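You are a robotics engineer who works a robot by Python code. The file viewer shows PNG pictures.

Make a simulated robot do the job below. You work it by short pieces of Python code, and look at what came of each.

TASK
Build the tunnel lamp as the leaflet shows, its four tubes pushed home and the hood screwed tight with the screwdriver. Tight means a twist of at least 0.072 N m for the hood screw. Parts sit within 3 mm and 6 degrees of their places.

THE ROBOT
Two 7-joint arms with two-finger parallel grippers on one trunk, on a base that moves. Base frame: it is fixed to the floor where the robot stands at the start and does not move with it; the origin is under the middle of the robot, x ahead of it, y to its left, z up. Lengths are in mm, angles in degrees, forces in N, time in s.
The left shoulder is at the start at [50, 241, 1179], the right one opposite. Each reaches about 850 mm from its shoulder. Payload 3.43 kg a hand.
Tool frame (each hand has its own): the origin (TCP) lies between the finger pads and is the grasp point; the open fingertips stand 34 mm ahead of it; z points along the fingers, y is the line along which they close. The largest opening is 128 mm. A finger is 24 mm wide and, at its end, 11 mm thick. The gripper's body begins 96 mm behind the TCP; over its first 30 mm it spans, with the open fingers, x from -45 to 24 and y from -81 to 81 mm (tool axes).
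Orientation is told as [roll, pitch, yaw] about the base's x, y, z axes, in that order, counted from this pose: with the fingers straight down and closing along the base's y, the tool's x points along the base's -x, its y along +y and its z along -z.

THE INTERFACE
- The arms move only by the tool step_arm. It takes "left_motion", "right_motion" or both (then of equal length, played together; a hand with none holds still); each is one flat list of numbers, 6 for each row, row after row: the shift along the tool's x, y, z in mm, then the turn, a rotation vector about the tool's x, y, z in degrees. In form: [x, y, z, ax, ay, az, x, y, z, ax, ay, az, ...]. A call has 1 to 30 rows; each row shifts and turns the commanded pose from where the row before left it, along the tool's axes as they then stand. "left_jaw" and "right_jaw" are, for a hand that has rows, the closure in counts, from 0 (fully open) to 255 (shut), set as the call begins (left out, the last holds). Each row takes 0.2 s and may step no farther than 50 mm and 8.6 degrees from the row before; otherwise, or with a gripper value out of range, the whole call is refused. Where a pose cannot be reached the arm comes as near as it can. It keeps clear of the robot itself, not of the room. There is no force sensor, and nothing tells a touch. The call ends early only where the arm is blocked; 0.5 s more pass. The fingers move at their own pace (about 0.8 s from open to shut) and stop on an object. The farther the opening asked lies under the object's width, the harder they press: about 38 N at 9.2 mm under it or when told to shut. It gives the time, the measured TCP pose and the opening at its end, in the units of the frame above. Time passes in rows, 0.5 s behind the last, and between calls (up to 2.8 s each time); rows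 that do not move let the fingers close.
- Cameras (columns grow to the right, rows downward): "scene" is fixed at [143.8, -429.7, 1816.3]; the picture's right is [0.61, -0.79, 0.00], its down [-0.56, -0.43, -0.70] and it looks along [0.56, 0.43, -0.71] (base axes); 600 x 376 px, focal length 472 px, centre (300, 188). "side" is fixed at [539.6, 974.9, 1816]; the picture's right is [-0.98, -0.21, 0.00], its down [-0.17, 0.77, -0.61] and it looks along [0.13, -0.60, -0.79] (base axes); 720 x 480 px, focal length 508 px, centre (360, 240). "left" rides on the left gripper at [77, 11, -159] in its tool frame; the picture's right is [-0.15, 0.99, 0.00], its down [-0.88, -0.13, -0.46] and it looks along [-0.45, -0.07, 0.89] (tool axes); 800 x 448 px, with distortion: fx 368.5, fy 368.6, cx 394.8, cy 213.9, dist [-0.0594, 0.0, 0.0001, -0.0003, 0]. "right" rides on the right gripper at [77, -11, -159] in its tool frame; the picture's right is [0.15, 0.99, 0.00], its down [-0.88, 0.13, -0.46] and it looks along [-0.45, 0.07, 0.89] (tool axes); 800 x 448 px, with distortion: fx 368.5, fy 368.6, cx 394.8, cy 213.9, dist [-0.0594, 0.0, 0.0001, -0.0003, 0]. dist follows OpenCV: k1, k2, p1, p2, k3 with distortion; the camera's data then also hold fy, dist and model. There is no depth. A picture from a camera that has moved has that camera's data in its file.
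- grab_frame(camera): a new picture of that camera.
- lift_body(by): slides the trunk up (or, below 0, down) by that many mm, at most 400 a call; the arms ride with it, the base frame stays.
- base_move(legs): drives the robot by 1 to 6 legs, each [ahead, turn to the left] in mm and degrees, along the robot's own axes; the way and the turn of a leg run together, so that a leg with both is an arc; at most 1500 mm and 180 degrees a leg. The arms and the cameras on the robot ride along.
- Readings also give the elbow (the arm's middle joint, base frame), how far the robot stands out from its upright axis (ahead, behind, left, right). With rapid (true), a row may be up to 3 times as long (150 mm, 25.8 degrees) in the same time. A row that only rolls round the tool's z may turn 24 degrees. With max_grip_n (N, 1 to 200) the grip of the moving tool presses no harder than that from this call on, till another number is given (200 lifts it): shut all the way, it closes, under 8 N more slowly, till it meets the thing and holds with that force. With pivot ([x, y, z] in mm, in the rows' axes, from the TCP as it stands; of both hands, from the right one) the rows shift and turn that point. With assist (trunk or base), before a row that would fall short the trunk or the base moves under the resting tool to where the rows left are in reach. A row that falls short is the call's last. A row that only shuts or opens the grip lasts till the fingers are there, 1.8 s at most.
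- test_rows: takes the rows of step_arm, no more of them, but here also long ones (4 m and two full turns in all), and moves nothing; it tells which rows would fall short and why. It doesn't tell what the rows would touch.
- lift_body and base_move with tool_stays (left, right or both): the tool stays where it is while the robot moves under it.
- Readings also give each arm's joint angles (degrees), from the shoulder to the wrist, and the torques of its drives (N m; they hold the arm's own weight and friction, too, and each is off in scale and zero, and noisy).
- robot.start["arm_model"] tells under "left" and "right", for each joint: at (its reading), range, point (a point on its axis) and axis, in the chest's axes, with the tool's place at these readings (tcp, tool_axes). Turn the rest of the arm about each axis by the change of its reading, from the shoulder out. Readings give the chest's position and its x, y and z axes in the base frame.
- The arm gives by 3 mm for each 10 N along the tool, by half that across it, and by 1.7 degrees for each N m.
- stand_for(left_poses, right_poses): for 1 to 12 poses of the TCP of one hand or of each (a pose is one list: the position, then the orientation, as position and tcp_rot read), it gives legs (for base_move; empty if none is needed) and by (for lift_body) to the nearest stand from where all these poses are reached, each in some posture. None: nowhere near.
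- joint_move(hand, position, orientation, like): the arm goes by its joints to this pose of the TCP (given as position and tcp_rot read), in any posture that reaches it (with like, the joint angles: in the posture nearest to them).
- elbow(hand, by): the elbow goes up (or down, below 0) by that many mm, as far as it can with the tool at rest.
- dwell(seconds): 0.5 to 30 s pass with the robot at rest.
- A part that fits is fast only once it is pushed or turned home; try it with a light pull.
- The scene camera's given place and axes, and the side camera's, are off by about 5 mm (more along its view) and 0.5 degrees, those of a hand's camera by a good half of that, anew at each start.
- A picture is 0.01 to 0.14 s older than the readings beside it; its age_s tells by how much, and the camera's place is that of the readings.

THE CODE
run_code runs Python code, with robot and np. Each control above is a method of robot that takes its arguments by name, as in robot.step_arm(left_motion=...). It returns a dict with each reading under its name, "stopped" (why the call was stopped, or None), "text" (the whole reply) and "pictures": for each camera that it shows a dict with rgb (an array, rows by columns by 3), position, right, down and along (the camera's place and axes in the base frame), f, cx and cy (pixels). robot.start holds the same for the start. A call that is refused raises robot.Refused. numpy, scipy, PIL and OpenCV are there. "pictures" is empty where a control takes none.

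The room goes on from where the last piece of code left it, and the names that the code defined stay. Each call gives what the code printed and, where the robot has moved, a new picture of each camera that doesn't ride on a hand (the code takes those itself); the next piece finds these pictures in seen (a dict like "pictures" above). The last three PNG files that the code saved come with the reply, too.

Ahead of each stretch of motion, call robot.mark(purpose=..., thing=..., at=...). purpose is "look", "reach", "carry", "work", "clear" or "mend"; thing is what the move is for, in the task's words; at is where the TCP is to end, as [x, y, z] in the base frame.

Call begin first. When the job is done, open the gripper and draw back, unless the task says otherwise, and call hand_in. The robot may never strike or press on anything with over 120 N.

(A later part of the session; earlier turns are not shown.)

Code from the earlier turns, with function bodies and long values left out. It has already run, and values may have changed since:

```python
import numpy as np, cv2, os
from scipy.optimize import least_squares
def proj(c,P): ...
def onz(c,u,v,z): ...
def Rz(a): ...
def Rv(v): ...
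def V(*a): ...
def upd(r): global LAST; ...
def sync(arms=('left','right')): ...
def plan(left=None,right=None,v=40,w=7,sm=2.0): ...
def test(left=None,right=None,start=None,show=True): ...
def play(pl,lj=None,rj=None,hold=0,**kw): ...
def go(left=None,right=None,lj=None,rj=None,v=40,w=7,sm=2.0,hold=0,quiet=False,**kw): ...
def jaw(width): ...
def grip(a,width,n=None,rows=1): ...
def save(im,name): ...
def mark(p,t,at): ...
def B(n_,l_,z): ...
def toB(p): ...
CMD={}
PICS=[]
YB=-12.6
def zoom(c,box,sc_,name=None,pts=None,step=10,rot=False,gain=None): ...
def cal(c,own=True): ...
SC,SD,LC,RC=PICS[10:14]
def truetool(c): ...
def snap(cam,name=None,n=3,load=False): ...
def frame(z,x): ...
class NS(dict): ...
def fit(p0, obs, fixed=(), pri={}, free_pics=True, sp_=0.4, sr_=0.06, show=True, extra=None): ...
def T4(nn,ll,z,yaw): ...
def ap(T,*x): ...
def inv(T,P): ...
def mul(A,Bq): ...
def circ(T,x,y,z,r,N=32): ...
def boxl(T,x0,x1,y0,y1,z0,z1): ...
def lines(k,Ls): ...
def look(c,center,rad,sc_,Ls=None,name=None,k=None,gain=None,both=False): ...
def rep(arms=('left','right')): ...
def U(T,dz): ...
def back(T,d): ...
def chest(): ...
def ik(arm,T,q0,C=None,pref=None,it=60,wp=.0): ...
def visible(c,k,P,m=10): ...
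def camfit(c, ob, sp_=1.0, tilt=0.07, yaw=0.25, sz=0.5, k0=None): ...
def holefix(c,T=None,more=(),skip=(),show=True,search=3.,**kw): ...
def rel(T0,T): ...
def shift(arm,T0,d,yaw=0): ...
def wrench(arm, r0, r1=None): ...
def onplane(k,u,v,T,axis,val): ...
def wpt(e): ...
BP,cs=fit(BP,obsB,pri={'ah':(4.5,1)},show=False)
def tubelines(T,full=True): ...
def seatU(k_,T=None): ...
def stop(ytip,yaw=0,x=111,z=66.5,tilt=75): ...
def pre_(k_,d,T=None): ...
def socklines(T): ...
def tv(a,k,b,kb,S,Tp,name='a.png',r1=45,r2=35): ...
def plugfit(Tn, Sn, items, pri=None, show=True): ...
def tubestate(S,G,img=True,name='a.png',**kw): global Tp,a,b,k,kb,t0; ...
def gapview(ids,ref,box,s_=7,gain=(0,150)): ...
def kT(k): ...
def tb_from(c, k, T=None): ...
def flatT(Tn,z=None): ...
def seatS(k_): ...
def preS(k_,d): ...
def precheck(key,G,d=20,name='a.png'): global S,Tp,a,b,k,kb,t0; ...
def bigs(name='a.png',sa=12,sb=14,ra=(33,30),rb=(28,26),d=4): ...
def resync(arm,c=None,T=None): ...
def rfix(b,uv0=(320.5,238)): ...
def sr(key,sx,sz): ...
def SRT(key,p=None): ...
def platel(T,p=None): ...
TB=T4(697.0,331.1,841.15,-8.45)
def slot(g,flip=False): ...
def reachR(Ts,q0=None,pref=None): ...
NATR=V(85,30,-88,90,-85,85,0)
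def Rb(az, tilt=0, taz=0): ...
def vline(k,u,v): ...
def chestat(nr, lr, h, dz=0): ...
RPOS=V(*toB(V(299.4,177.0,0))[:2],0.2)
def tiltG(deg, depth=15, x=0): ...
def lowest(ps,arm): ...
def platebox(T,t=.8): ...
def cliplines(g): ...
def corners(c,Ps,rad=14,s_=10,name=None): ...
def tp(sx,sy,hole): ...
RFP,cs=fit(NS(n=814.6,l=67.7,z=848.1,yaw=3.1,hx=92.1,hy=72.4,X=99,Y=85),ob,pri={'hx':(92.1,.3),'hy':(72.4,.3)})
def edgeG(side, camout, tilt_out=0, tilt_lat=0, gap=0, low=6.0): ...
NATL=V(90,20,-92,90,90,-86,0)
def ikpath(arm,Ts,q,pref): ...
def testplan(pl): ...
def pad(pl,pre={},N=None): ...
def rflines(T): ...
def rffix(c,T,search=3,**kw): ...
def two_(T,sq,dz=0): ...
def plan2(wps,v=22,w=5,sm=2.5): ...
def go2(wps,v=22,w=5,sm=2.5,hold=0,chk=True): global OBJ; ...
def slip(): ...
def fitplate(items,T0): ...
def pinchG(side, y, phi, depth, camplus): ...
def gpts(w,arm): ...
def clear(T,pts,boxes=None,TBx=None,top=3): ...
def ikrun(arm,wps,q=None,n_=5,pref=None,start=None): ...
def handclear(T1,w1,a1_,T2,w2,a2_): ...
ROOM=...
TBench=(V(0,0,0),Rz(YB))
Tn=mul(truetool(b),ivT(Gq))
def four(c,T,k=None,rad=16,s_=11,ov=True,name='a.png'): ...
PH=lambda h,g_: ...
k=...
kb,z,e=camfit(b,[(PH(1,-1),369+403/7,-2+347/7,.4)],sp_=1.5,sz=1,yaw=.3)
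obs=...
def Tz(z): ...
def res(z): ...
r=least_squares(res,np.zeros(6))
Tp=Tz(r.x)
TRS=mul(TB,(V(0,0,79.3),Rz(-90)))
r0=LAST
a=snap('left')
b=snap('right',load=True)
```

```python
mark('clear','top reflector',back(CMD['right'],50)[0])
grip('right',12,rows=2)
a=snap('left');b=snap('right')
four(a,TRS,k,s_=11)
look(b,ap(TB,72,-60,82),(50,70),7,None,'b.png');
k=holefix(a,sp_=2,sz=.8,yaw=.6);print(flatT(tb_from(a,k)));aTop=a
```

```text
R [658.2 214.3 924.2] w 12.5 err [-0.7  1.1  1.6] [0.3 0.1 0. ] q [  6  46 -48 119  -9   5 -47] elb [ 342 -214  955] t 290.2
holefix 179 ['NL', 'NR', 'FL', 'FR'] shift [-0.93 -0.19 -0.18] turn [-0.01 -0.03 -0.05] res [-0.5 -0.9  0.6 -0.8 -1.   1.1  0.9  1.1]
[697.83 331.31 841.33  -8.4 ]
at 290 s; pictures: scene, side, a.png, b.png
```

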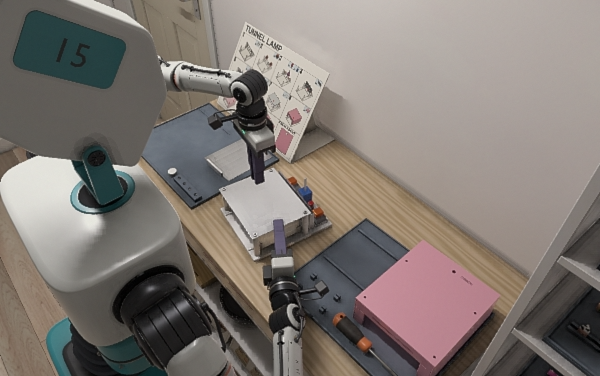

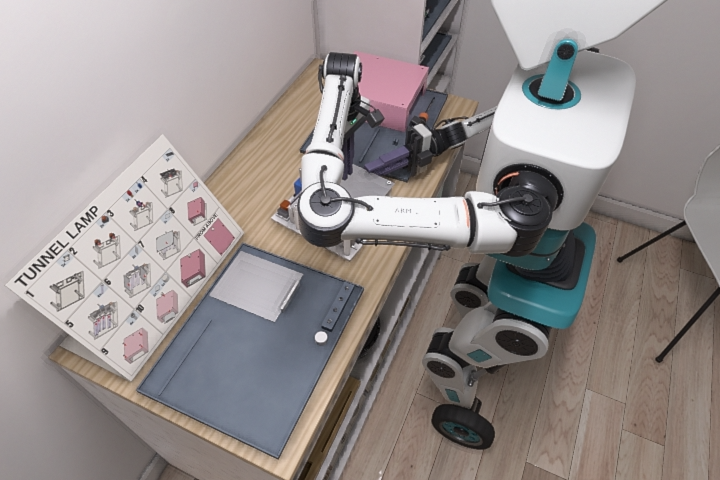

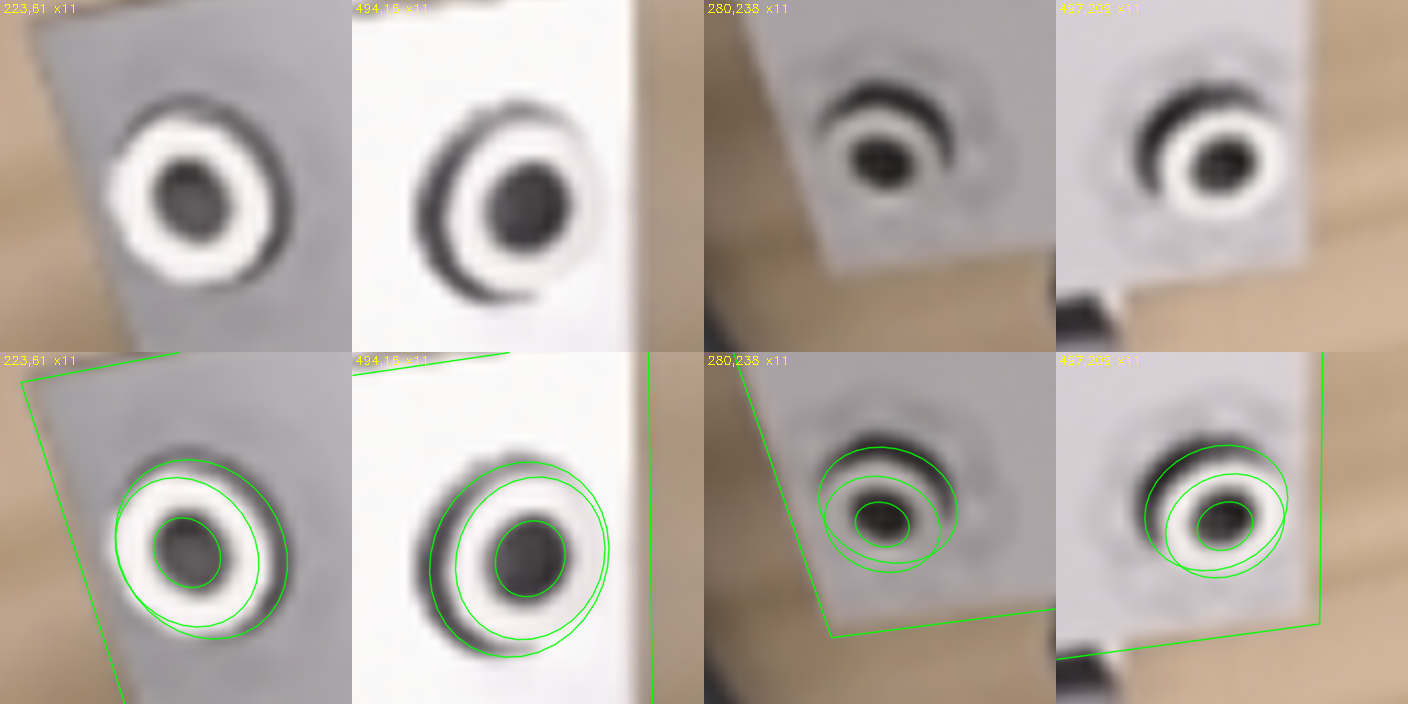

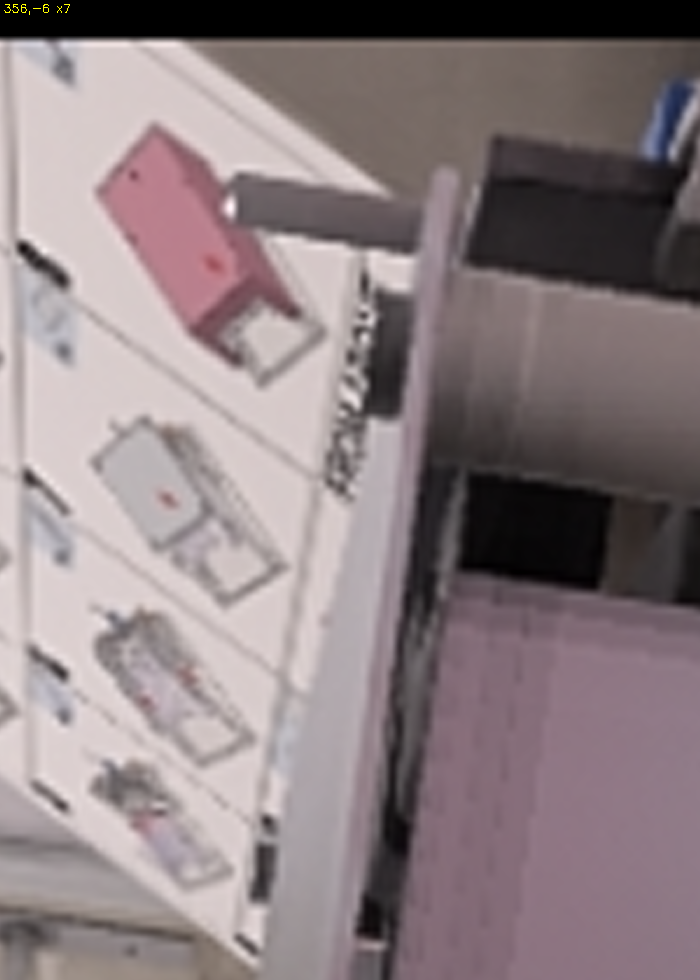

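```python
HD0=T4(774.0,-133.0,922.7,3.2)
for c in PICS[126:]:
    if c['cam'] in('left','right'):
        k_=cal(c);vis=[nm for nm,P in(('tNL',(-88,104,0)),('tNR',(-88,-104,0)),('tFL',(152,104,0)),('tFR',(152,-104,0)),('bNL',(-88,104,-84)),('bFL',(152,104,-84)),('T',(128.5,0,0))) if visible(c,k_,ap(HD0,P),6)]
        if vis: print(c['id'],c['cam'],toB(k_['position']).round(),vis)
```

```text
128 right [ 662.  142. 1125.] ['bFL']
130 right [ 662.  141. 1085.] ['bFL']
131 right [ 763.  249. 1117.] ['bNL']
133 right [ 764.  248. 1104.] ['bNL']
134 right [ 763.  249. 1089.] ['bNL']
137 right [ 764.  250. 1089.] ['bNL']
138 left [ 635.  202. 1088.] ['tFL', 'bFL']
139 right [ 824.   58. 1114.] ['tFL', 'bFL', 'T']
140 left [ 633.  203. 1047.] ['bFL']
141 left [ 572.  443. 1080.] ['tFR', 'bFL', 'T']
142 left [ 571.  441. 1075.] ['tFR', 'bFL', 'T']
143 left [ 572.  441. 1050.] ['T']
144 left [ 572.  440. 1048.] ['T']
145 left [ 614.  140. 1034.] ['tNL', 'bNL']
146 right [ 824.   59. 1036.] ['tFL', 'bFL']
147 left [ 618.  140. 1016.] ['tNL', 'bNL']
148 right [ 820.   58. 1020.] ['tFL', 'bFL']
149 left [ 622.  140. 1017.] ['tNL', 'bNL']
150 right [ 814.   56. 1019.] ['tFL', 'bFL']
151 left [ 621.  140. 1025.] ['tNL', 'bNL']
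152 right [ 815.   57. 1027.] ['tFL', 'bFL']
153 left [ 618.  153. 1127.] ['tNL', 'tNR', 'bNL']
154 right [ 811.   70. 1128.] ['tFL', 'bFL', 'T']
159 left [ 679.  496. 1016.] ['tNL', 'tNR', 'bNL']
160 right [ 688.  309. 1162.] ['bNL', 'bFL']
161 left [673. 452. 994.] ['tNL', 'tNR', 'bNL']
162 right [ 688.  309. 1162.] ['bNL', 'bFL']
163 left [ 602.  521. 1092.] ['tNL', 'tNR', 'tFL', 'tFR', 'bNL', 'bFL', 'T']
166 left [ 602.  521. 1092.] ['tNL', 'tNR', 'tFL', 'tFR', 'bNL', 'bFL', 'T']
167 left [ 603.  522. 1092.] ['tNL', 'tNR', 'tFL', 'tFR', 'bNL', 'bFL', 'T']
171 left [ 603.  522. 1092.] ['tNL', 'tNR', 'tFL', 'tFR', 'bNL', 'bFL', 'T']
173 left [ 612.  360. 1188.] ['tNL', 'bNL']
175 left [ 612.  360. 1188.] ['tNL', 'bNL']
177 left [ 612.  360. 1188.] ['tNL', 'bNL']
179 left [ 611.  360. 1188.] ['tNL', 'bNL']
at 290 s; pictures: none, as the robot has not moved
```

```python
zoom(PICS[145],(0,125,330,365),4,'a.png');zoom(PICS[153],(95,100,360,345),4,'b.png')
save(np.vstack([zoom(PICS[139],(10,0,300,130),4),zoom(PICS[146],(10,80,300,210),4)]),'c.png')
```

```text
at 290 s; pictures: a.png, b.png, c.png
```

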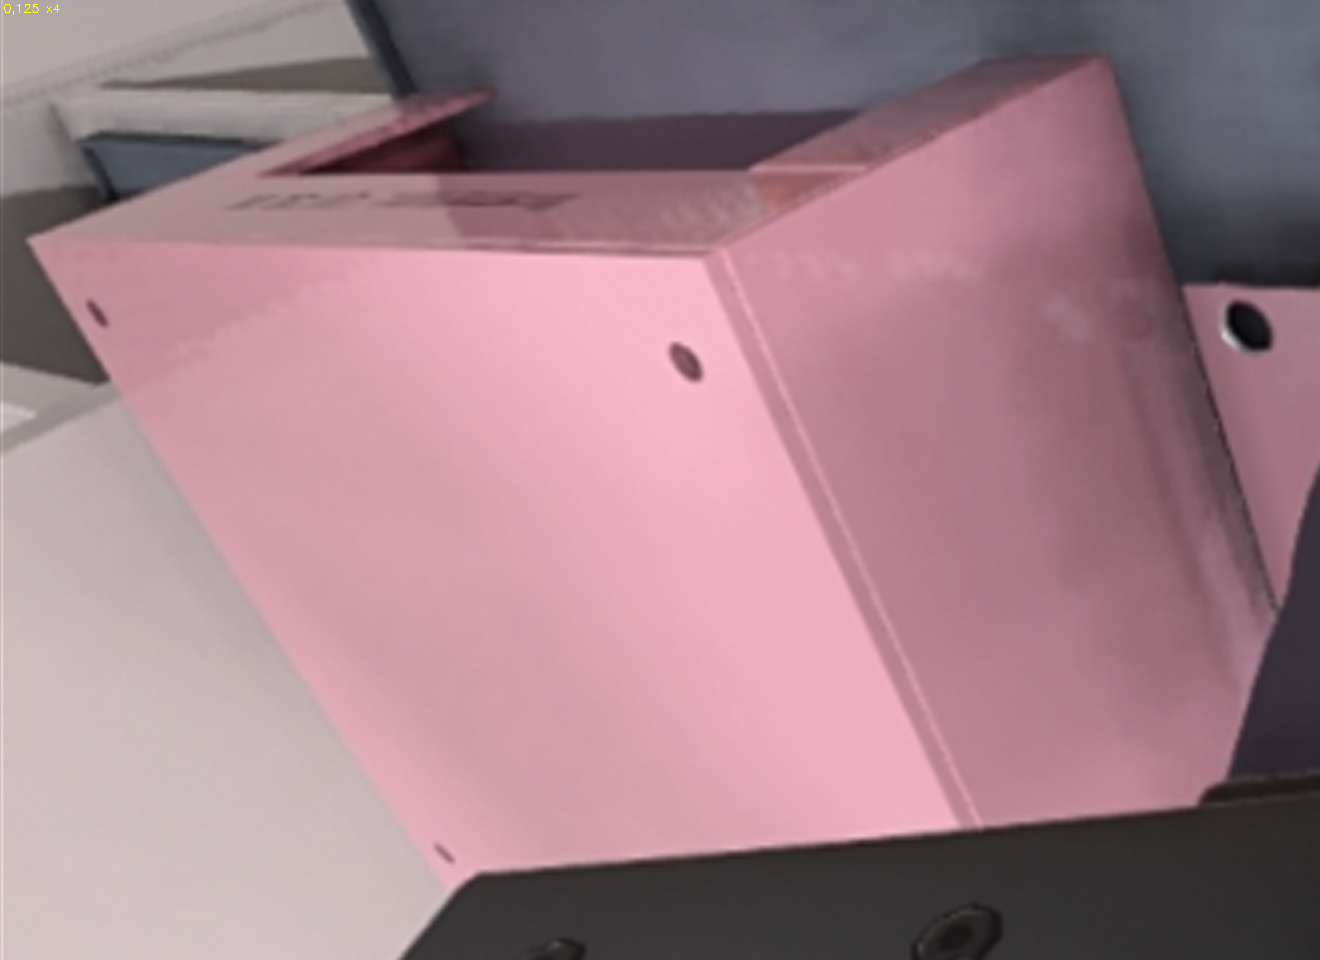

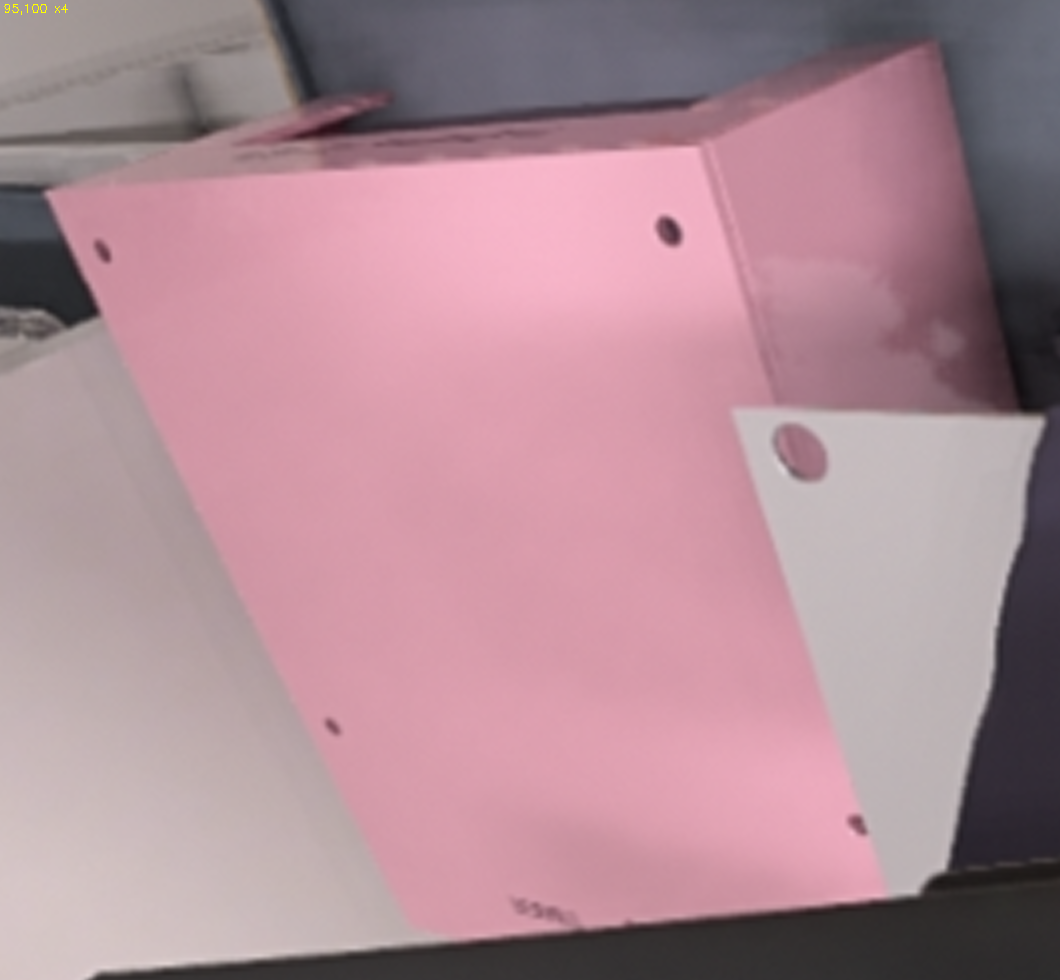

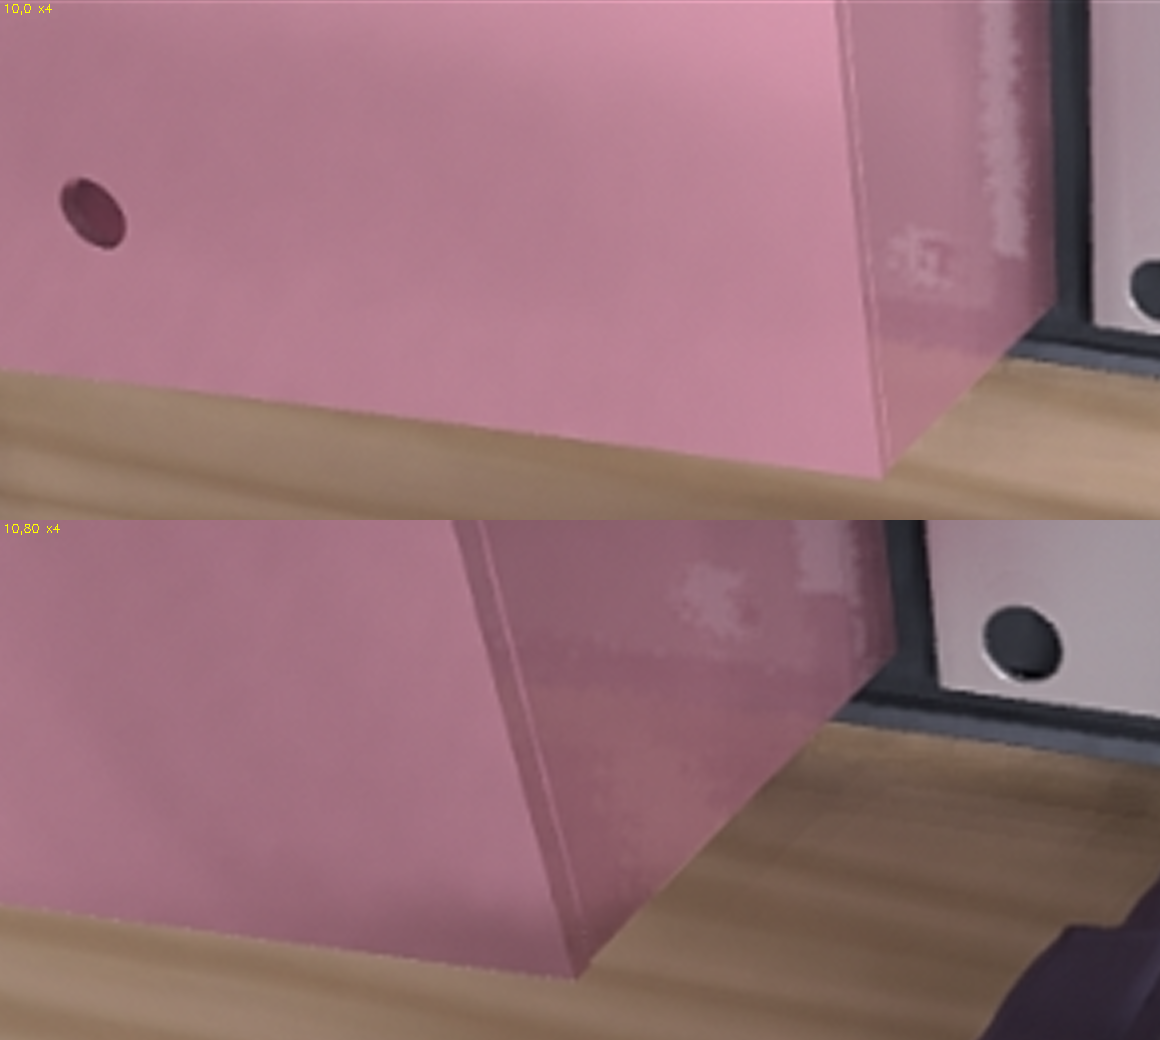

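```python
def hp_(e):
    code=compile(e,'x','eval');return lambda p:ap(T4(p['n'],p['l'],p['z'],p['yaw']),eval(code,{},p))
def HO(c,x0,y0,s_,L,sg=.4): return [(c,hp_(e),x0+u/s_,y0+v/s_,sg) for e,u,v in L]
ob=HO(PICS[145],0,125,4,[('x0,hw,0',704,259),('x0,-hw,0',27,239),('x0,hw,-H',1106,54),('-px,py,0',686,362),('-px,-py,0',97,314),('px,-py,0',444,853),('x0,mw,-H',985,60),('x0,mw,-ml',745,172),('x0,-mw,-ml',258,175)])
ob+=HO(PICS[153],95,100,4,[('x0,hw,0',697,147),('x0,-hw,0',46,191),('x0,hw,-H',937,39),('-px,py,0',669,231),('-px,-py,0',102,250),('px,-py,0',332,726),('px,py,0',858,825)])
ob+=HO(PICS[139],10,0,4,[('x1,hw,0',881,479),('x1,hw,-H',1057,300),('tx,0,0',94,213)])
ob+=HO(PICS[146],10,80,4,[('x1,hw,0',576,459),('x1,hw,-H',897,132)])
ob+=HO(PICS[3],0,0,4,[('x0,hw,0',685,725),('x0,-hw,0',45,674),('x0,hw,-H',811,639),('-px,py,0',652,769),('-px,-py,0',96,722),('px,-py,0',234,1098)])
ob+=HO(SC,330,130,4,[('-px,py,0',138,666),('-px,-py,0',416,906),('px,-py,0',579,731),('px,py,0',304,522),('tx,0,0',494,565),('x1,-hw,0',679,663),('x1,hw,0',370,439)],.5)
ob+=HO(SD,300,0,5,[('-px,py,0',512,520),('-px,-py,0',610,341),('px,-py,0',386,290),('px,py,0',273,460),('tx,0,0',243,352)],.5)
HP,cs=fit(NS(n=774,l=-133,z=922.7,yaw=3.2,x0=-88,x1=152,hw=104,H=84,px=72.36,py=92.1,tx=128.5,mw=70,ml=25),ob,pri={'px':(72.3,.2),'py':(92.1,.2)})
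HD=T4(HP.n,HP.l,HP.z,HP.yaw)
k_=cs[139];print('timer hole dia',np.linalg.norm(onz(k_,10+92/4,178/4,HP.z)-onz(k_,10+98/4,249/4,HP.z)))
k_=cs[153];print('screw hole dia',np.linalg.norm(onz(k_,95+667/4,100+215/4,HP.z)-onz(k_,95+671/4,100+247/4,HP.z)))
k_=cs[145];print('top thickness',onplane(k_,723/4,125+251/4,HD,1,HP.hw),'wall end',onplane(k_,496/4,125+88/4,HD,1,-HP.mw),onplane(k_,490/4,125+100/4,HD,1,-HP.mw))
```

```text
n 774.11(0.33), l -133.13(0.29), z 922.05(0.32), yaw 3.14(0.05), x0 -87.73(0.19), x1 151.24(0.46), hw 104.97(0.19), H 84.27(0.33), px 72.16(0.13), py 92.11(0.14), tx 127.51(0.49), mw 75.64(0.34), ml 31.33(0.26)
  pic 145 n 9 med 0.55 big []
  pic 153 n 7 med 0.15 big []
  pic 139 n 3 med 0.38 big []
  pic 146 n 2 med 0.10 big []
  pic 3 n 6 med 0.28 big []
  pic 10 n 7 med 0.27 big []
  pic 11 n 5 med 0.21 big []
timer hole dia 9.974544590404744
screw hole dia 6.494022100874618
top thickness [-87.64 104.97  -3.23] wall end [-87.34 -75.64 -84.55] [-85.34 -75.64 -82.1 ]
at 290 s; pictures: none, as the robot has not moved
```

```python
HS=mul(TB,(V(-.3,0,84.4),np.eye(3)))
def wallG(side,fwd,inw,camin,gap=0,xc=35,zc=-37):
    # tool in the hood's frame; the fingertips' edge lies on the wall y=side*hw
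    R=Rz(-90*side if camin else 90*side)@np.diag([1.,-1,-1])
    R=Rv([0,-fwd,0])@Rv([-side*inw,0,0])@R
    e=R[:,0]*(1 if camin else -1)
    return (V(xc,side*(HP.hw+gap),zc)-e*12-R[:,2]*34,R)
HOODB={'hood':((HP.x0,-HP.hw,-HP.H),(HP.x1,HP.hw,0))}
ROOM2={k_:v_ for k_,v_ in ROOM.items() if k_!='hood'}
GHr=wallG(-1,45,2.5,False);print(toB(mul(HD,GHr)[1][:,2]),clear(GHr,gpts(40,'right')[np.array([p[2]<-90 for p in gpts(40,'right')])],HOODB,(V(0,0,0),np.eye(3)),1),clear(mul(HD,GHr),gpts(40,'right'),ROOM2,TBench,2))
Ts=[HD,U(HD,25),(HD[0]+B(-40,200,108),Rz(-5)@HD[1]),U(HS,102),HS]
ikpath('right',[mul(T,GHr) for T in Ts],V(70,60,-80,100,-120,70,120),NATR)
for fwd,inw in((12,45),(20,45),(15,52)):
    GHl=wallG(1,fwd,inw,True);print(fwd,inw,toB(mul(HD,GHl)[1][:,2]),clear(mul(HD,GHl),gpts(80,'left'),top=1))
    ikpath('left',[mul(T,GHl) for T in Ts],V(90,0,-92,60,90,-50,170),NATL)
```

```text
[ 0.7   0.08 -0.71] [(17.2, 'hood', [-15, 60, -96])] [(12.5, 'shelf', [24, -70, -140]), (19.6, 'tray', [4, 31, 34])]
   [ 792. -251.  909.] [  76   86  -94   98 -103   27  105] miss 0 elbow [ 343. -312. 1169.]
   [ 792. -251.  934.] [  78   88  -92  100 -101   32  103] miss 0 elbow [ 337. -313. 1173.]
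   [ 742.  -52. 1017.] [  81   76  -80  134 -129   69  155] miss 0 elbow [ 399. -300. 1170.]
   [ 691.  212. 1014.] [  70   11  -74  125 -150  114  171] miss 44 elbow [ 596.  -46. 1079.]
   [691. 212. 912.] [  57   15  -83  121 -163  110  171] miss 42 elbow [ 563.  -66. 1018.]
12 45 [ 0.19 -0.7  -0.69] [(90.4, 'post1-1', [-44, 9, -171])]
   [798.   6. 900.] [ 72  -6 -84  56  86 -42 143] miss 0 elbow [ 597.  426. 1089.]
   [798.   6. 925.] [ 74  -5 -83  58  85 -44 146] miss 0 elbow [ 601.  429. 1100.]
   [ 770.  203. 1008.] [ 78  31 -75  93  97 -56 139] miss 0 elbow [ 577.  619. 1126.]
   [ 748.  462. 1006.] [ 75  63 -71  90 124 -73  98] miss 0 elbow [ 460.  744. 1145.]
   [748. 462. 904.] [ 67  61 -79  86 125 -63  87] miss 0 elbow [ 462.  739. 1119.]
20 45 [ 0.28 -0.69 -0.66] [(88.2, 'post1-1', [-44, 9, -171])]
   [796.   6. 900.] [ 73  -4 -89  64  74 -36 153] miss 0 elbow [ 600.  438. 1092.]
   [796.   6. 925.] [ 74  -3 -86  66  73 -39 154] miss 0 elbow [ 603.  441. 1099.]
   [ 768.  203. 1008.] [ 77  33 -77  99  89 -50 142] miss 0 elbow [ 570.  631. 1126.]
   [ 746.  463. 1005.] [ 73  67 -72  96 124 -65  92] miss 0 elbow [ 439.  756. 1147.]
   [746. 463. 903.] [ 66  65 -80  91 126 -55  80] miss 0 elbow [ 443.  750. 1122.]
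15 52 [ 0.2  -0.78 -0.59] [(63.3, 'post1-1', [-44, 9, -187])]
   [798.   8. 896.] [ 68  -2 -82  60  86 -35 136] miss 0 elbow [ 592.  445. 1066.]
   [798.   8. 921.] [ 70  -2 -81  62  85 -37 140] miss 0 elbow [ 596.  449. 1076.]
   [ 771.  205. 1004.] [ 72  33 -72  94 100 -50 131] miss 0 elbow [ 563.  633. 1103.]
   [ 749.  464. 1002.] [ 70  63 -69  87 131 -72  88] miss 0 elbow [ 453.  747. 1133.]
   [749. 464. 900.] [ 62  60 -75  81 133 -64  76] miss 0 elbow [ 458.  738. 1105.]
at 290 s; pictures: none, as the robot has not moved
```

```python
C0=chest()
def ikpathC(arm,Ts,q,pref,C):
    for T in Ts:
        q,e,el=ik(arm,T,q,C,pref=np.r_[pref[:4],q[4:]],wp=.1);print('  ',toB(T[0]).round(),q.round().astype(int),'miss %.0f'%e,'elbow',el.round())
    return q
for h in(0,-12,-18):
    C=chestat(RPOS[0],RPOS[1],h);print('heading',h)
    GHr=wallG(-1,43,2.5,False);ikpathC('right',[mul(T,GHr) for T in Ts],V(70,80,-90,100,70,-30,-75),V(70,40,-80,100),C)
    GHl=wallG(1,12,40 if h else 45,True);ikpathC('left',[mul(T,GHl) for T in Ts],V(90,0,-92,60,90,-50,150),V(75,30,-80,90),C)
print(clear(mul(HD,wallG(-1,43,2.5,False,gap=8)),gpts(40,'right'),ROOM2,TBench,2))
```

```text
heading 0
   [ 793. -251.  910.] [ 67  85 -83  97  79 -32 -77] miss 0 elbow [ 347. -312. 1164.]
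   [ 793. -251.  935.] [ 69  86 -81  98  80 -36 -78] miss 0 elbow [ 342. -313. 1169.]
   [ 742.  -52. 1018.] [ 76  74 -73 133  54 -72 -27] miss 0 elbow [ 404. -298. 1162.]
   [ 691.  212. 1015.] [  80   14  -81  124   42 -114   12] miss 0 elbow [ 606.  -60. 1131.]
   [691. 212. 913.] [  69   16  -91  121   26 -106   14] miss 0 elbow [ 587.  -69. 1069.]
   [798.   6. 900.] [ 72  -6 -84  57  85 -42 144] miss 0 elbow [ 598.  426. 1089.]
   [798.   6. 925.] [ 75  -5 -84  59  85 -44 146] miss 0 elbow [ 603.  430. 1102.]
   [ 770.  203. 1008.] [ 79  31 -76  93  98 -55 139] miss 0 elbow [ 577.  620. 1131.]
   [ 748.  462. 1006.] [ 71  62 -66  90 122 -75  99] miss 0 elbow [ 461.  743. 1136.]
   [748. 462. 904.] [ 66  61 -77  86 124 -64  87] miss 0 elbow [ 461.  739. 1116.]
heading -12
   [ 793. -251.  910.] [ 70  64 -80  87  78 -38 -81] miss 0 elbow [ 338. -304. 1131.]
   [ 793. -251.  935.] [ 72  65 -78  88  78 -42 -81] miss 0 elbow [ 336. -306. 1137.]
   [ 742.  -52. 1018.] [ 77  54 -73 122  53 -73 -33] miss 0 elbow [ 391. -285. 1142.]
   [ 691.  212. 1015.] [  80    2  -81  114   40 -108    4] miss 0 elbow [ 553.  -68. 1128.]
   [691. 212. 913.] [  68    4  -91  111   26 -100    5] miss 0 elbow [ 534.  -74. 1065.]
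   [798.   4. 903.] [ 75  11 -86  74  74 -45 164] miss 0 elbow [ 654.  437. 1101.]
   [798.   4. 928.] [ 76  11 -83  75  74 -49 165] miss 0 elbow [ 656.  439. 1108.]
   [ 770.  202. 1011.] [ 78  47 -74 106  91 -59 152] miss 0 elbow [ 615.  625. 1140.]
   [ 748.  461. 1008.] [ 75  85 -73 104 124 -69 102] miss 0 elbow [ 464.  752. 1174.]
   [748. 461. 906.] [ 68  83 -83 101 125 -56  90] miss 0 elbow [ 473.  748. 1160.]
heading -18
   [ 793. -251.  910.] [ 72  53 -80  80  79 -40 -85] miss 0 elbow [ 336. -293. 1121.]
   [ 793. -251.  935.] [ 73  54 -78  81  79 -44 -85] miss 0 elbow [ 334. -295. 1127.]
   [ 742.  -52. 1018.] [ 78  45 -74 116  53 -72 -36] miss 0 elbow [ 381. -275. 1137.]
   [ 691.  212. 1015.] [  80   -3  -81  110   39 -104    0] miss 0 elbow [ 527.  -69. 1127.]
   [691. 212. 913.] [ 68  -1 -91 107  25 -97   2] miss 0 elbow [ 507.  -73. 1063.]
   [798.   4. 903.] [ 73  20 -84  82  69 -47 170] miss 0 elbow [ 677.  444. 1097.]
   [798.   4. 928.] [ 75  21 -82  83  70 -49 171] miss 0 elbow [ 679.  446. 1107.]
   [ 770.  202. 1011.] [ 77  57 -73 113  90 -57 155] miss 0 elbow [ 627.  631. 1144.]
   [ 748.  461. 1008.] [ 81  96 -81 108 127 -67 100] miss 0 elbow [ 462.  749. 1185.]
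   [748. 461. 906.] [ 69  93 -88 105 129 -53  87] miss 0 elbow [ 478.  744. 1180.]
[(4.5, 'shelf', [24, -60, -140]), (20.7, 'tray', [-4, 31, 34])]
at 290 s; pictures: none, as the robot has not moved
```

```python
TB=T4(697.6,331.3,841.15,-8.42)
resync('right',b);resync('left',a)
GHr=wallG(-1,45,2,False,xc=32);GHl=wallG(1,0,42,True,xc=32)
p0,Rc=CMD['right'];T1_=back(CMD['right'],40);T1_=(T1_[0]+V(0,0,1),T1_[1])
T2_=(B(650,120,975),Rz(-18)@Rc);T3_=(B(700,-20,1010),Rz(15)@mul(HD,GHr)[1])
P1=plan(right=[(*T1_,15),T2_,T3_],v=35,w=6.5);testplan(P1)
for T in P1['right'][::2]: print(toB(T[0]).round(),clear(T,gpts(12,'right'),ROOM,TBench,1),clear(T,gpts(12,'right'),top=1)[0][:2])
ikrun('right',[T1_,T2_,T3_],n_=6)
```

```text
right hand would fall short: row 9, 10, 11, 12, 13 (row 9: joint 4 at its end (1 is at the shoulder); short by 8.0 mm and 3.0 degrees; another posture of the arm reaches the last pose; with assist the robot looks for a place from which the rows are in reach)
[656. 211. 923.] [(9.2, 'holders', [24, 70, -107])] (6.9, 'srR')
[642. 189. 924.] [(11.4, 'tray', [14, 70, -96])] (30.7, 'srR')
[643. 152. 948.] [(35.2, 'tray', [24, 70, -96])] (68.5, 'post-1-1')
[654. 111. 977.] [(66.3, 'driver', [24, 70, -96])] (117.2, 'post1-1')
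[667.  73. 987.] [(82.1, 'driver', [24, 70, -96])] (144.7, 'post1-1')
[680.  36. 996.] [(62.8, 'hood', [12, 26, 10])] (178.4, 'post1-1')
[ 693.   -1. 1005.] [(49.2, 'hood', [12, 17, 34])] (214.1, 'post1-1')
[ 700.  -20. 1010.] [(50.7, 'hood', [12, 17, 34])] (232.4, 'post1-1')
   [658. 214. 923.] [  6  46 -48 120  -9   4 -47] miss 0 elbow [ 342. -216.  956.]
   [641. 159. 942.] [-11  50 -32 128  -8   4 -50] miss 0 elbow [ 281. -236.  974.]
   [652. 115. 976.] [-23  47 -17 138  -7  -8 -50] miss 0 elbow [ 239. -228.  974.]
   [672.  57. 991.] [-15  70 -10 143  13 -33 -39] miss 32 elbow [ 295. -294. 1067.]
   [ 686.   19. 1000.] [  2  81 -13 143  38 -44 -41] miss 21 elbow [ 326. -310. 1127.]
   [ 700.  -20. 1010.] [ 23  76 -19 139  60 -65 -53] miss 0 elbow [ 354. -303. 1112.]
at 290 s; pictures: scene, side
```

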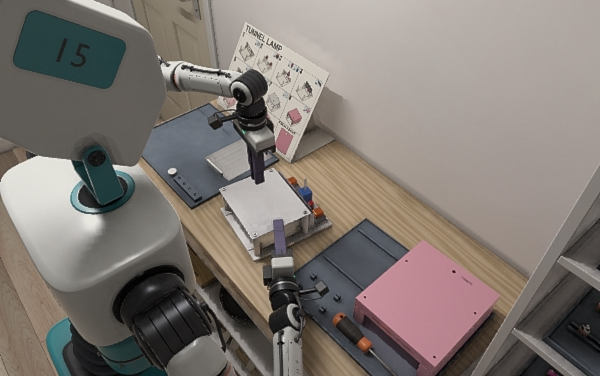

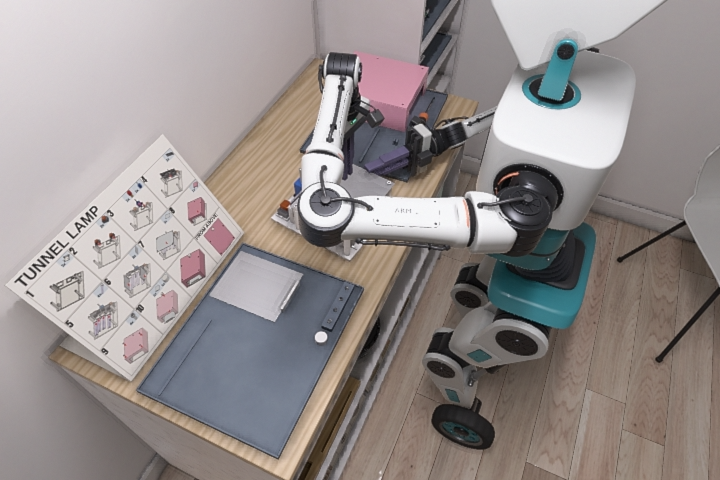

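```python
def Rdir(az,pitch):
    z=Rz(YB+az)@V(np.cos(np.radians(pitch)),0,-np.sin(np.radians(pitch)));return frame(z,Rz(YB+az)@V(0,-1,0))
T2_=(B(700,140,965),Rdir(38,12));T3_=(B(760,10,1005),Rz(15)@mul(HD,GHr)[1])
P1=plan(right=[(*T1_,15),T2_,T3_],v=35,w=6.5);testplan(P1)
for T in P1['right'][::2]: print(toB(T[0]).round(),clear(T,gpts(12,'right'),ROOM,TBench,1),clear(T,gpts(12,'right'),top=1)[0][:2])
ikrun('right',[T1_,T2_,T3_],n_=7)
```

```text
every row is in reach
[656. 211. 923.] [(9.1, 'holders', [24, 70, -107])] (6.9, 'srR')
[642. 190. 924.] [(11.4, 'tray', [24, 70, -96])] (30.3, 'srR')
[660. 166. 940.] [(28.6, 'holders', [24, 70, -96])] (53.7, 'srR')
[696. 140. 962.] [(61.4, 'holders', [24, 70, -96])] (67.8, 'post1-1')
[719.  99. 978.] [(63.6, 'hood', [24, 70, -96])] (104.6, 'post1-1')
[739.  54. 991.] [(72.0, 'hood', [24, 70, -96])] (151.1, 'post1-1')
[ 757.   15. 1003.] [(52.7, 'hood', [12, 17, 34])] (194.2, 'post1-1')
   [658. 214. 923.] [  6  46 -48 120  -9   4 -47] miss 0 elbow [ 342. -216.  956.]
   [654. 169. 936.] [ -2  52 -39 127  -7  -1 -46] miss 0 elbow [ 313. -242.  981.]
   [674. 157. 948.] [  1  53 -39 131  -5 -12 -45] miss 0 elbow [ 323. -246.  986.]
   [707. 125. 969.] [ 12  57 -41 137   5 -32 -43] miss 0 elbow [ 357. -258. 1008.]
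   [728.  79. 984.] [ 27  64 -42 137  27 -46 -44] miss 0 elbow [ 385. -278. 1056.]
   [739.  56. 991.] [ 34  65 -42 136  38 -53 -47] miss 0 elbow [ 397. -281. 1072.]
   [ 760.   10. 1005.] [ 47  64 -42 128  55 -69 -53] miss 0 elbow [ 425. -276. 1088.]
at 290 s; pictures: scene, side
```

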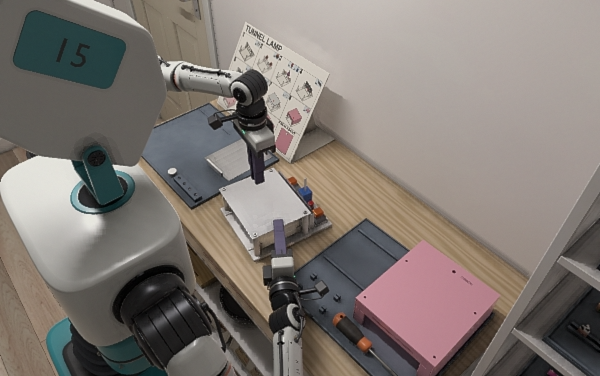

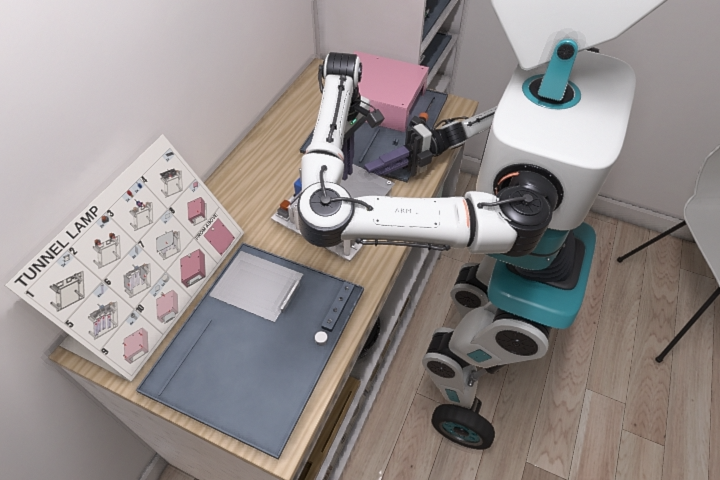

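```python
play(P1,rj=jaw(12));rep(['right'])
mark('reach','hood',mul(HD,GHr)[0])
r=upd(robot.base_move(legs=[[0,-15]]));print(r['text'][:1500]);sync()
a=snap('left','a.png');b=snap('right','b.png');rep()
```

```text
R [ 760.4    9.8 1004.3] w 12.5 err [ 0.4 -0.2 -0.7] [ 0.3  0.2 -0.1] q [ 45  63 -40 128  55 -70 -53] elb [ 425 -275 1084] t 293.3
clock: 294.9
left_position: [731.5, 63.5, 1029.0]
left_tcp_rot: [0.1, -0.4, -36.3]
left_grip_width: 9.2
left_joint angles: [93.7, 29.3, -78.5, 101.7, 95.5, -102.2, 64.6]
left_joint torques: [12.44, 0.74, 5.81, -1.0, 0.03, -0.02, -0.02]
left_elbow: [766.6, 357.9, 1199.0]
right_position: [644.6, -260.0, 1002.5]
right_tcp_rot: [-45.1, -1.9, 81.9]
right_grip_width: 12.5
right_joint angles: [45.3, 62.9, -40.4, 127.8, 55.1, -69.7, -53.3]
right_joint torques: [9.98, 4.46, 4.65, 2.13, -0.45, 0.66, -0.03]
right_elbow: [215.3, -355.4, 1081.7]
trunk travel left (down, up): [-350.0, 51.0]
robot x, y, heading: [298.6, 175.5, -27.8]
stands out: [544.0, 280.0, 438.0, 583.0]
chest position: [300.8, 174.6, 1179.0]
chest axes: [[0.8862, -0.4634, 0.0001], [0.4634, 0.8862, 0.0002], [-0.0002, -0.0002, 1.0]]
L [ 700.   221.5 1029. ] w 9.2 err [0. 0. 0.] [0. 0. 0.] q [  94   29  -78  102   96 -102   65] elb [ 670  517 1199] t 294.9
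R [ 685.8 -113.1 1002.5] w 12.5 err [0. 0. 0.] [0. 0. 0.] q [ 45  63 -40 128  55 -70 -53] elb [ 288 -300 1082] t 294.9
at 295 s; pictures: scene, side, a.png, b.png
```

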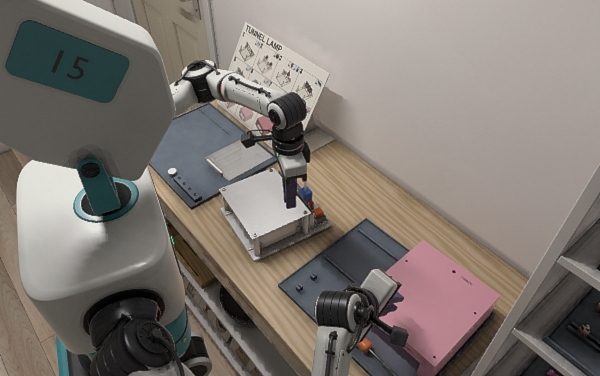

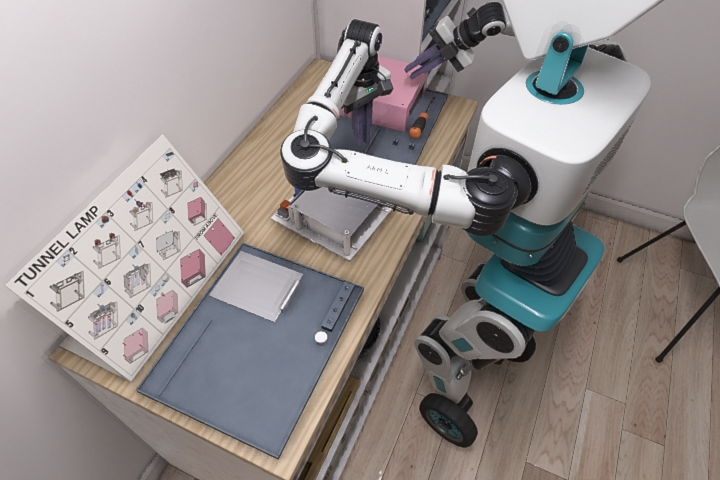

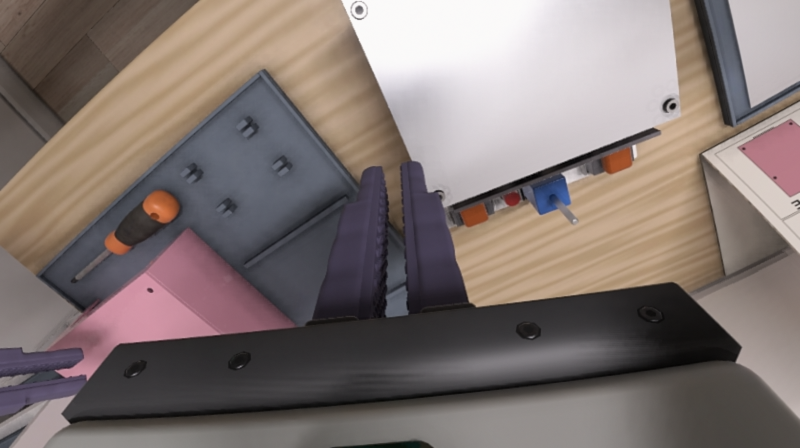

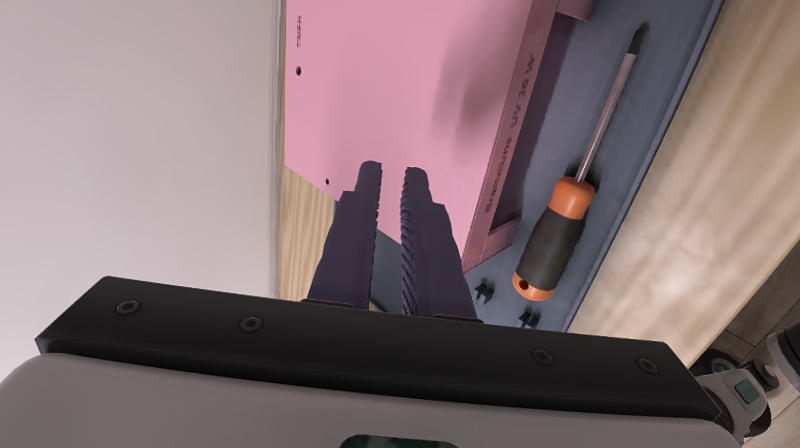

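```python
bDrv,aDrv=b,a;RPOS=V(*toB(V(298.6,175.5,0))[:2],-15.2);C0=chest()
print(rel(HD,HD),flatT(tb_from(a,holefix(a,sp_=2,sz=.6,yaw=.4))))
hr=back(mul(HD,wallG(-1,45,2,False,xc=32,gap=6)),70);hl=mul(HD,wallG(1,0,42,True,xc=32,gap=22,zc=-25))
Tm=(HD[0]+B(-40,200,108),Rz(-5)@HD[1]);Ts=[HD,U(HD,25),Tm,U(HS,102),HS]
test(left=[hl]+[mul(T,GHl) for T in Ts],right=[hr]+[mul(T,GHr) for T in Ts])
P1=plan(left=[(hl[0]+B(-15,35,55),hl[1]),(*hl,25)],right=[U(hr,25),(*hr,15)],v=35,w=7);testplan(P1)
for L_,R_ in list(zip(P1['left'],P1['right']))[::3]: print(toB(L_[0]).round(),toB(R_[0]).round(),clear(L_,gpts(80,'left'),ROOM,TBench,1)[0][:2],clear(L_,gpts(80,'left'),top=1)[0][:2],clear(R_,gpts(40,'right'),ROOM,TBench,2))
```

```text
holefix 181 ['FL'] shift [0.31 0.28 0.03] turn [ 0.   -0.   -0.02] res [0. 0.]
[0. 0. 0. 0. 0. 0.] [697.24 331.01 841.12  -8.4 ]
every row is in reach
every row is in reach
[ 701.  219. 1028.] [ 687. -116. 1002.] (151.8, 'tray') (75.4, 'post1-1') [(32.9, 'hood', [12, 31, 34]), (87.1, 'driver', [12, 31, 34])]
[ 714.  195. 1019.] [ 696. -142.  999.] (142.4, 'rails') (60.3, 'post1-1') [(29.4, 'hood', [12, 31, 34]), (87.4, 'driver', [-12, 31, 34])]
[ 727.  169. 1009.] [ 707. -171.  995.] (129.5, 'bench') (50.7, 'post1-1') [(25.7, 'hood', [12, 31, 34]), (94.5, 'driver', [-12, 31, 34])]
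[741. 143. 999.] [ 717. -200.  991.] (111.4, 'rails') (63.2, 'post1-1') [(21.9, 'hood', [12, 31, 34]), (79.6, 'shelf', [24, -70, -96])]
[754. 116. 990.] [ 728. -229.  987.] (96.9, 'hood') (87.9, 'post1-1') [(18.2, 'hood', [12, 31, 34]), (50.1, 'shelf', [24, -70, -96])]
[768.  90. 980.] [ 738. -257.  983.] (77.9, 'hood') (104.7, 'post1-1') [(14.8, 'hood', [-12, 31, 34]), (24.3, 'shelf', [24, -70, -96])]
[782.  63. 967.] [ 740. -262.  972.] (56.2, 'hood') (105.6, 'post1-1') [(6.3, 'hood', [-12, 31, 34]), (21.1, 'shelf', [12, -40, -38])]
[796.  30. 919.] [ 740. -262.  959.] (14.7, 'hood') (95.6, 'post1-1') [(5.1, 'hood', [-12, 20, 34]), (21.1, 'shelf', [12, -40, -38])]
at 295 s; pictures: scene, side
```

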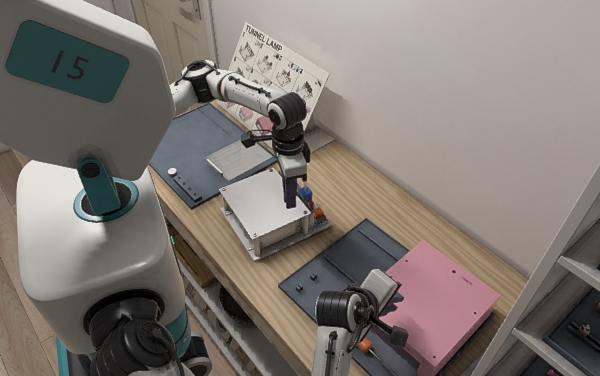

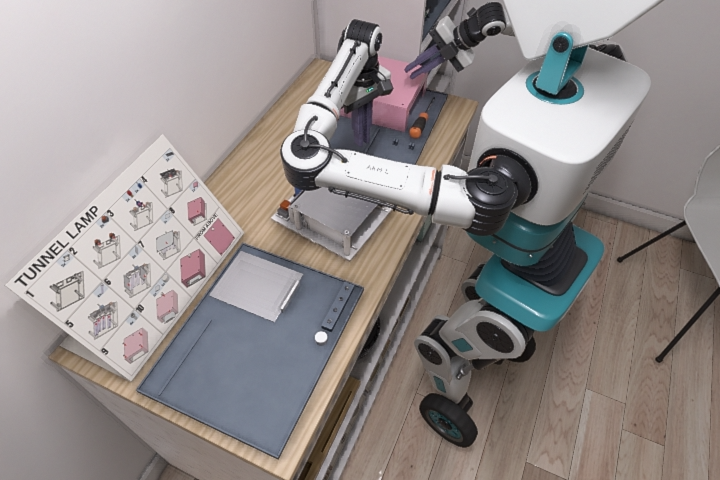

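```python
hr=back(mul(HD,wallG(-1,45,2,False,xc=32,gap=6)),88)
P1=plan(left=[(hl[0]+B(-15,35,55),hl[1]),(*hl,25)],right=[U(hr,15),(*hr,15)],v=35,w=7)
play(P1,lj=jaw(80),rj=jaw(40));rep()
def hoodlines(T):
    p=HP;return boxl(T,p.x0,p.x1,-p.hw,p.hw,-p.H,0)+[circ(T,h*72.25,g_*92.1,0,2.9) for h in(1,-1) for g_ in(1,-1)]+[circ(T,p.tx,0,0,4.7)]
a=snap('left');b=snap('right')
print(rel(hl,truetool(a)),rel(hr,truetool(b)))
zoom(a,(0,0,800,340),1.7,'a.png',pts=lines(cal(a),hoodlines(HD)));zoom(b,(0,0,800,340),1.7,'b.png',pts=lines(cal(b),hoodlines(HD)+[np.array([B(745,-297,800),B(745,-297,1000)]),np.array([B(745,-297,900),B(1000,-297,900)])]));
```

```text
L [797.   26.7 914.6] w 80.2 err [-0.4 -0.3  0.3] [ 0.  -0.1 -0.2] q [ 72  18 -77  74  87 -53 157] elb [ 664  456 1086] t 299.9
R [ 726.1 -264.4  972.5] w 40.4 err [-1.2 -1.3  1.5] [-0.4 -0.  -0.1] q [ 43  68 -38 100  72 -55 -84] elb [ 266 -307 1091] t 299.9
[ 0.92  0.76  0.24 -0.13  0.01  0.23] [ 0.31 -0.05 -1.64 -0.04  0.23 -0.17]
at 300 s; pictures: scene, side, a.png, b.png
```

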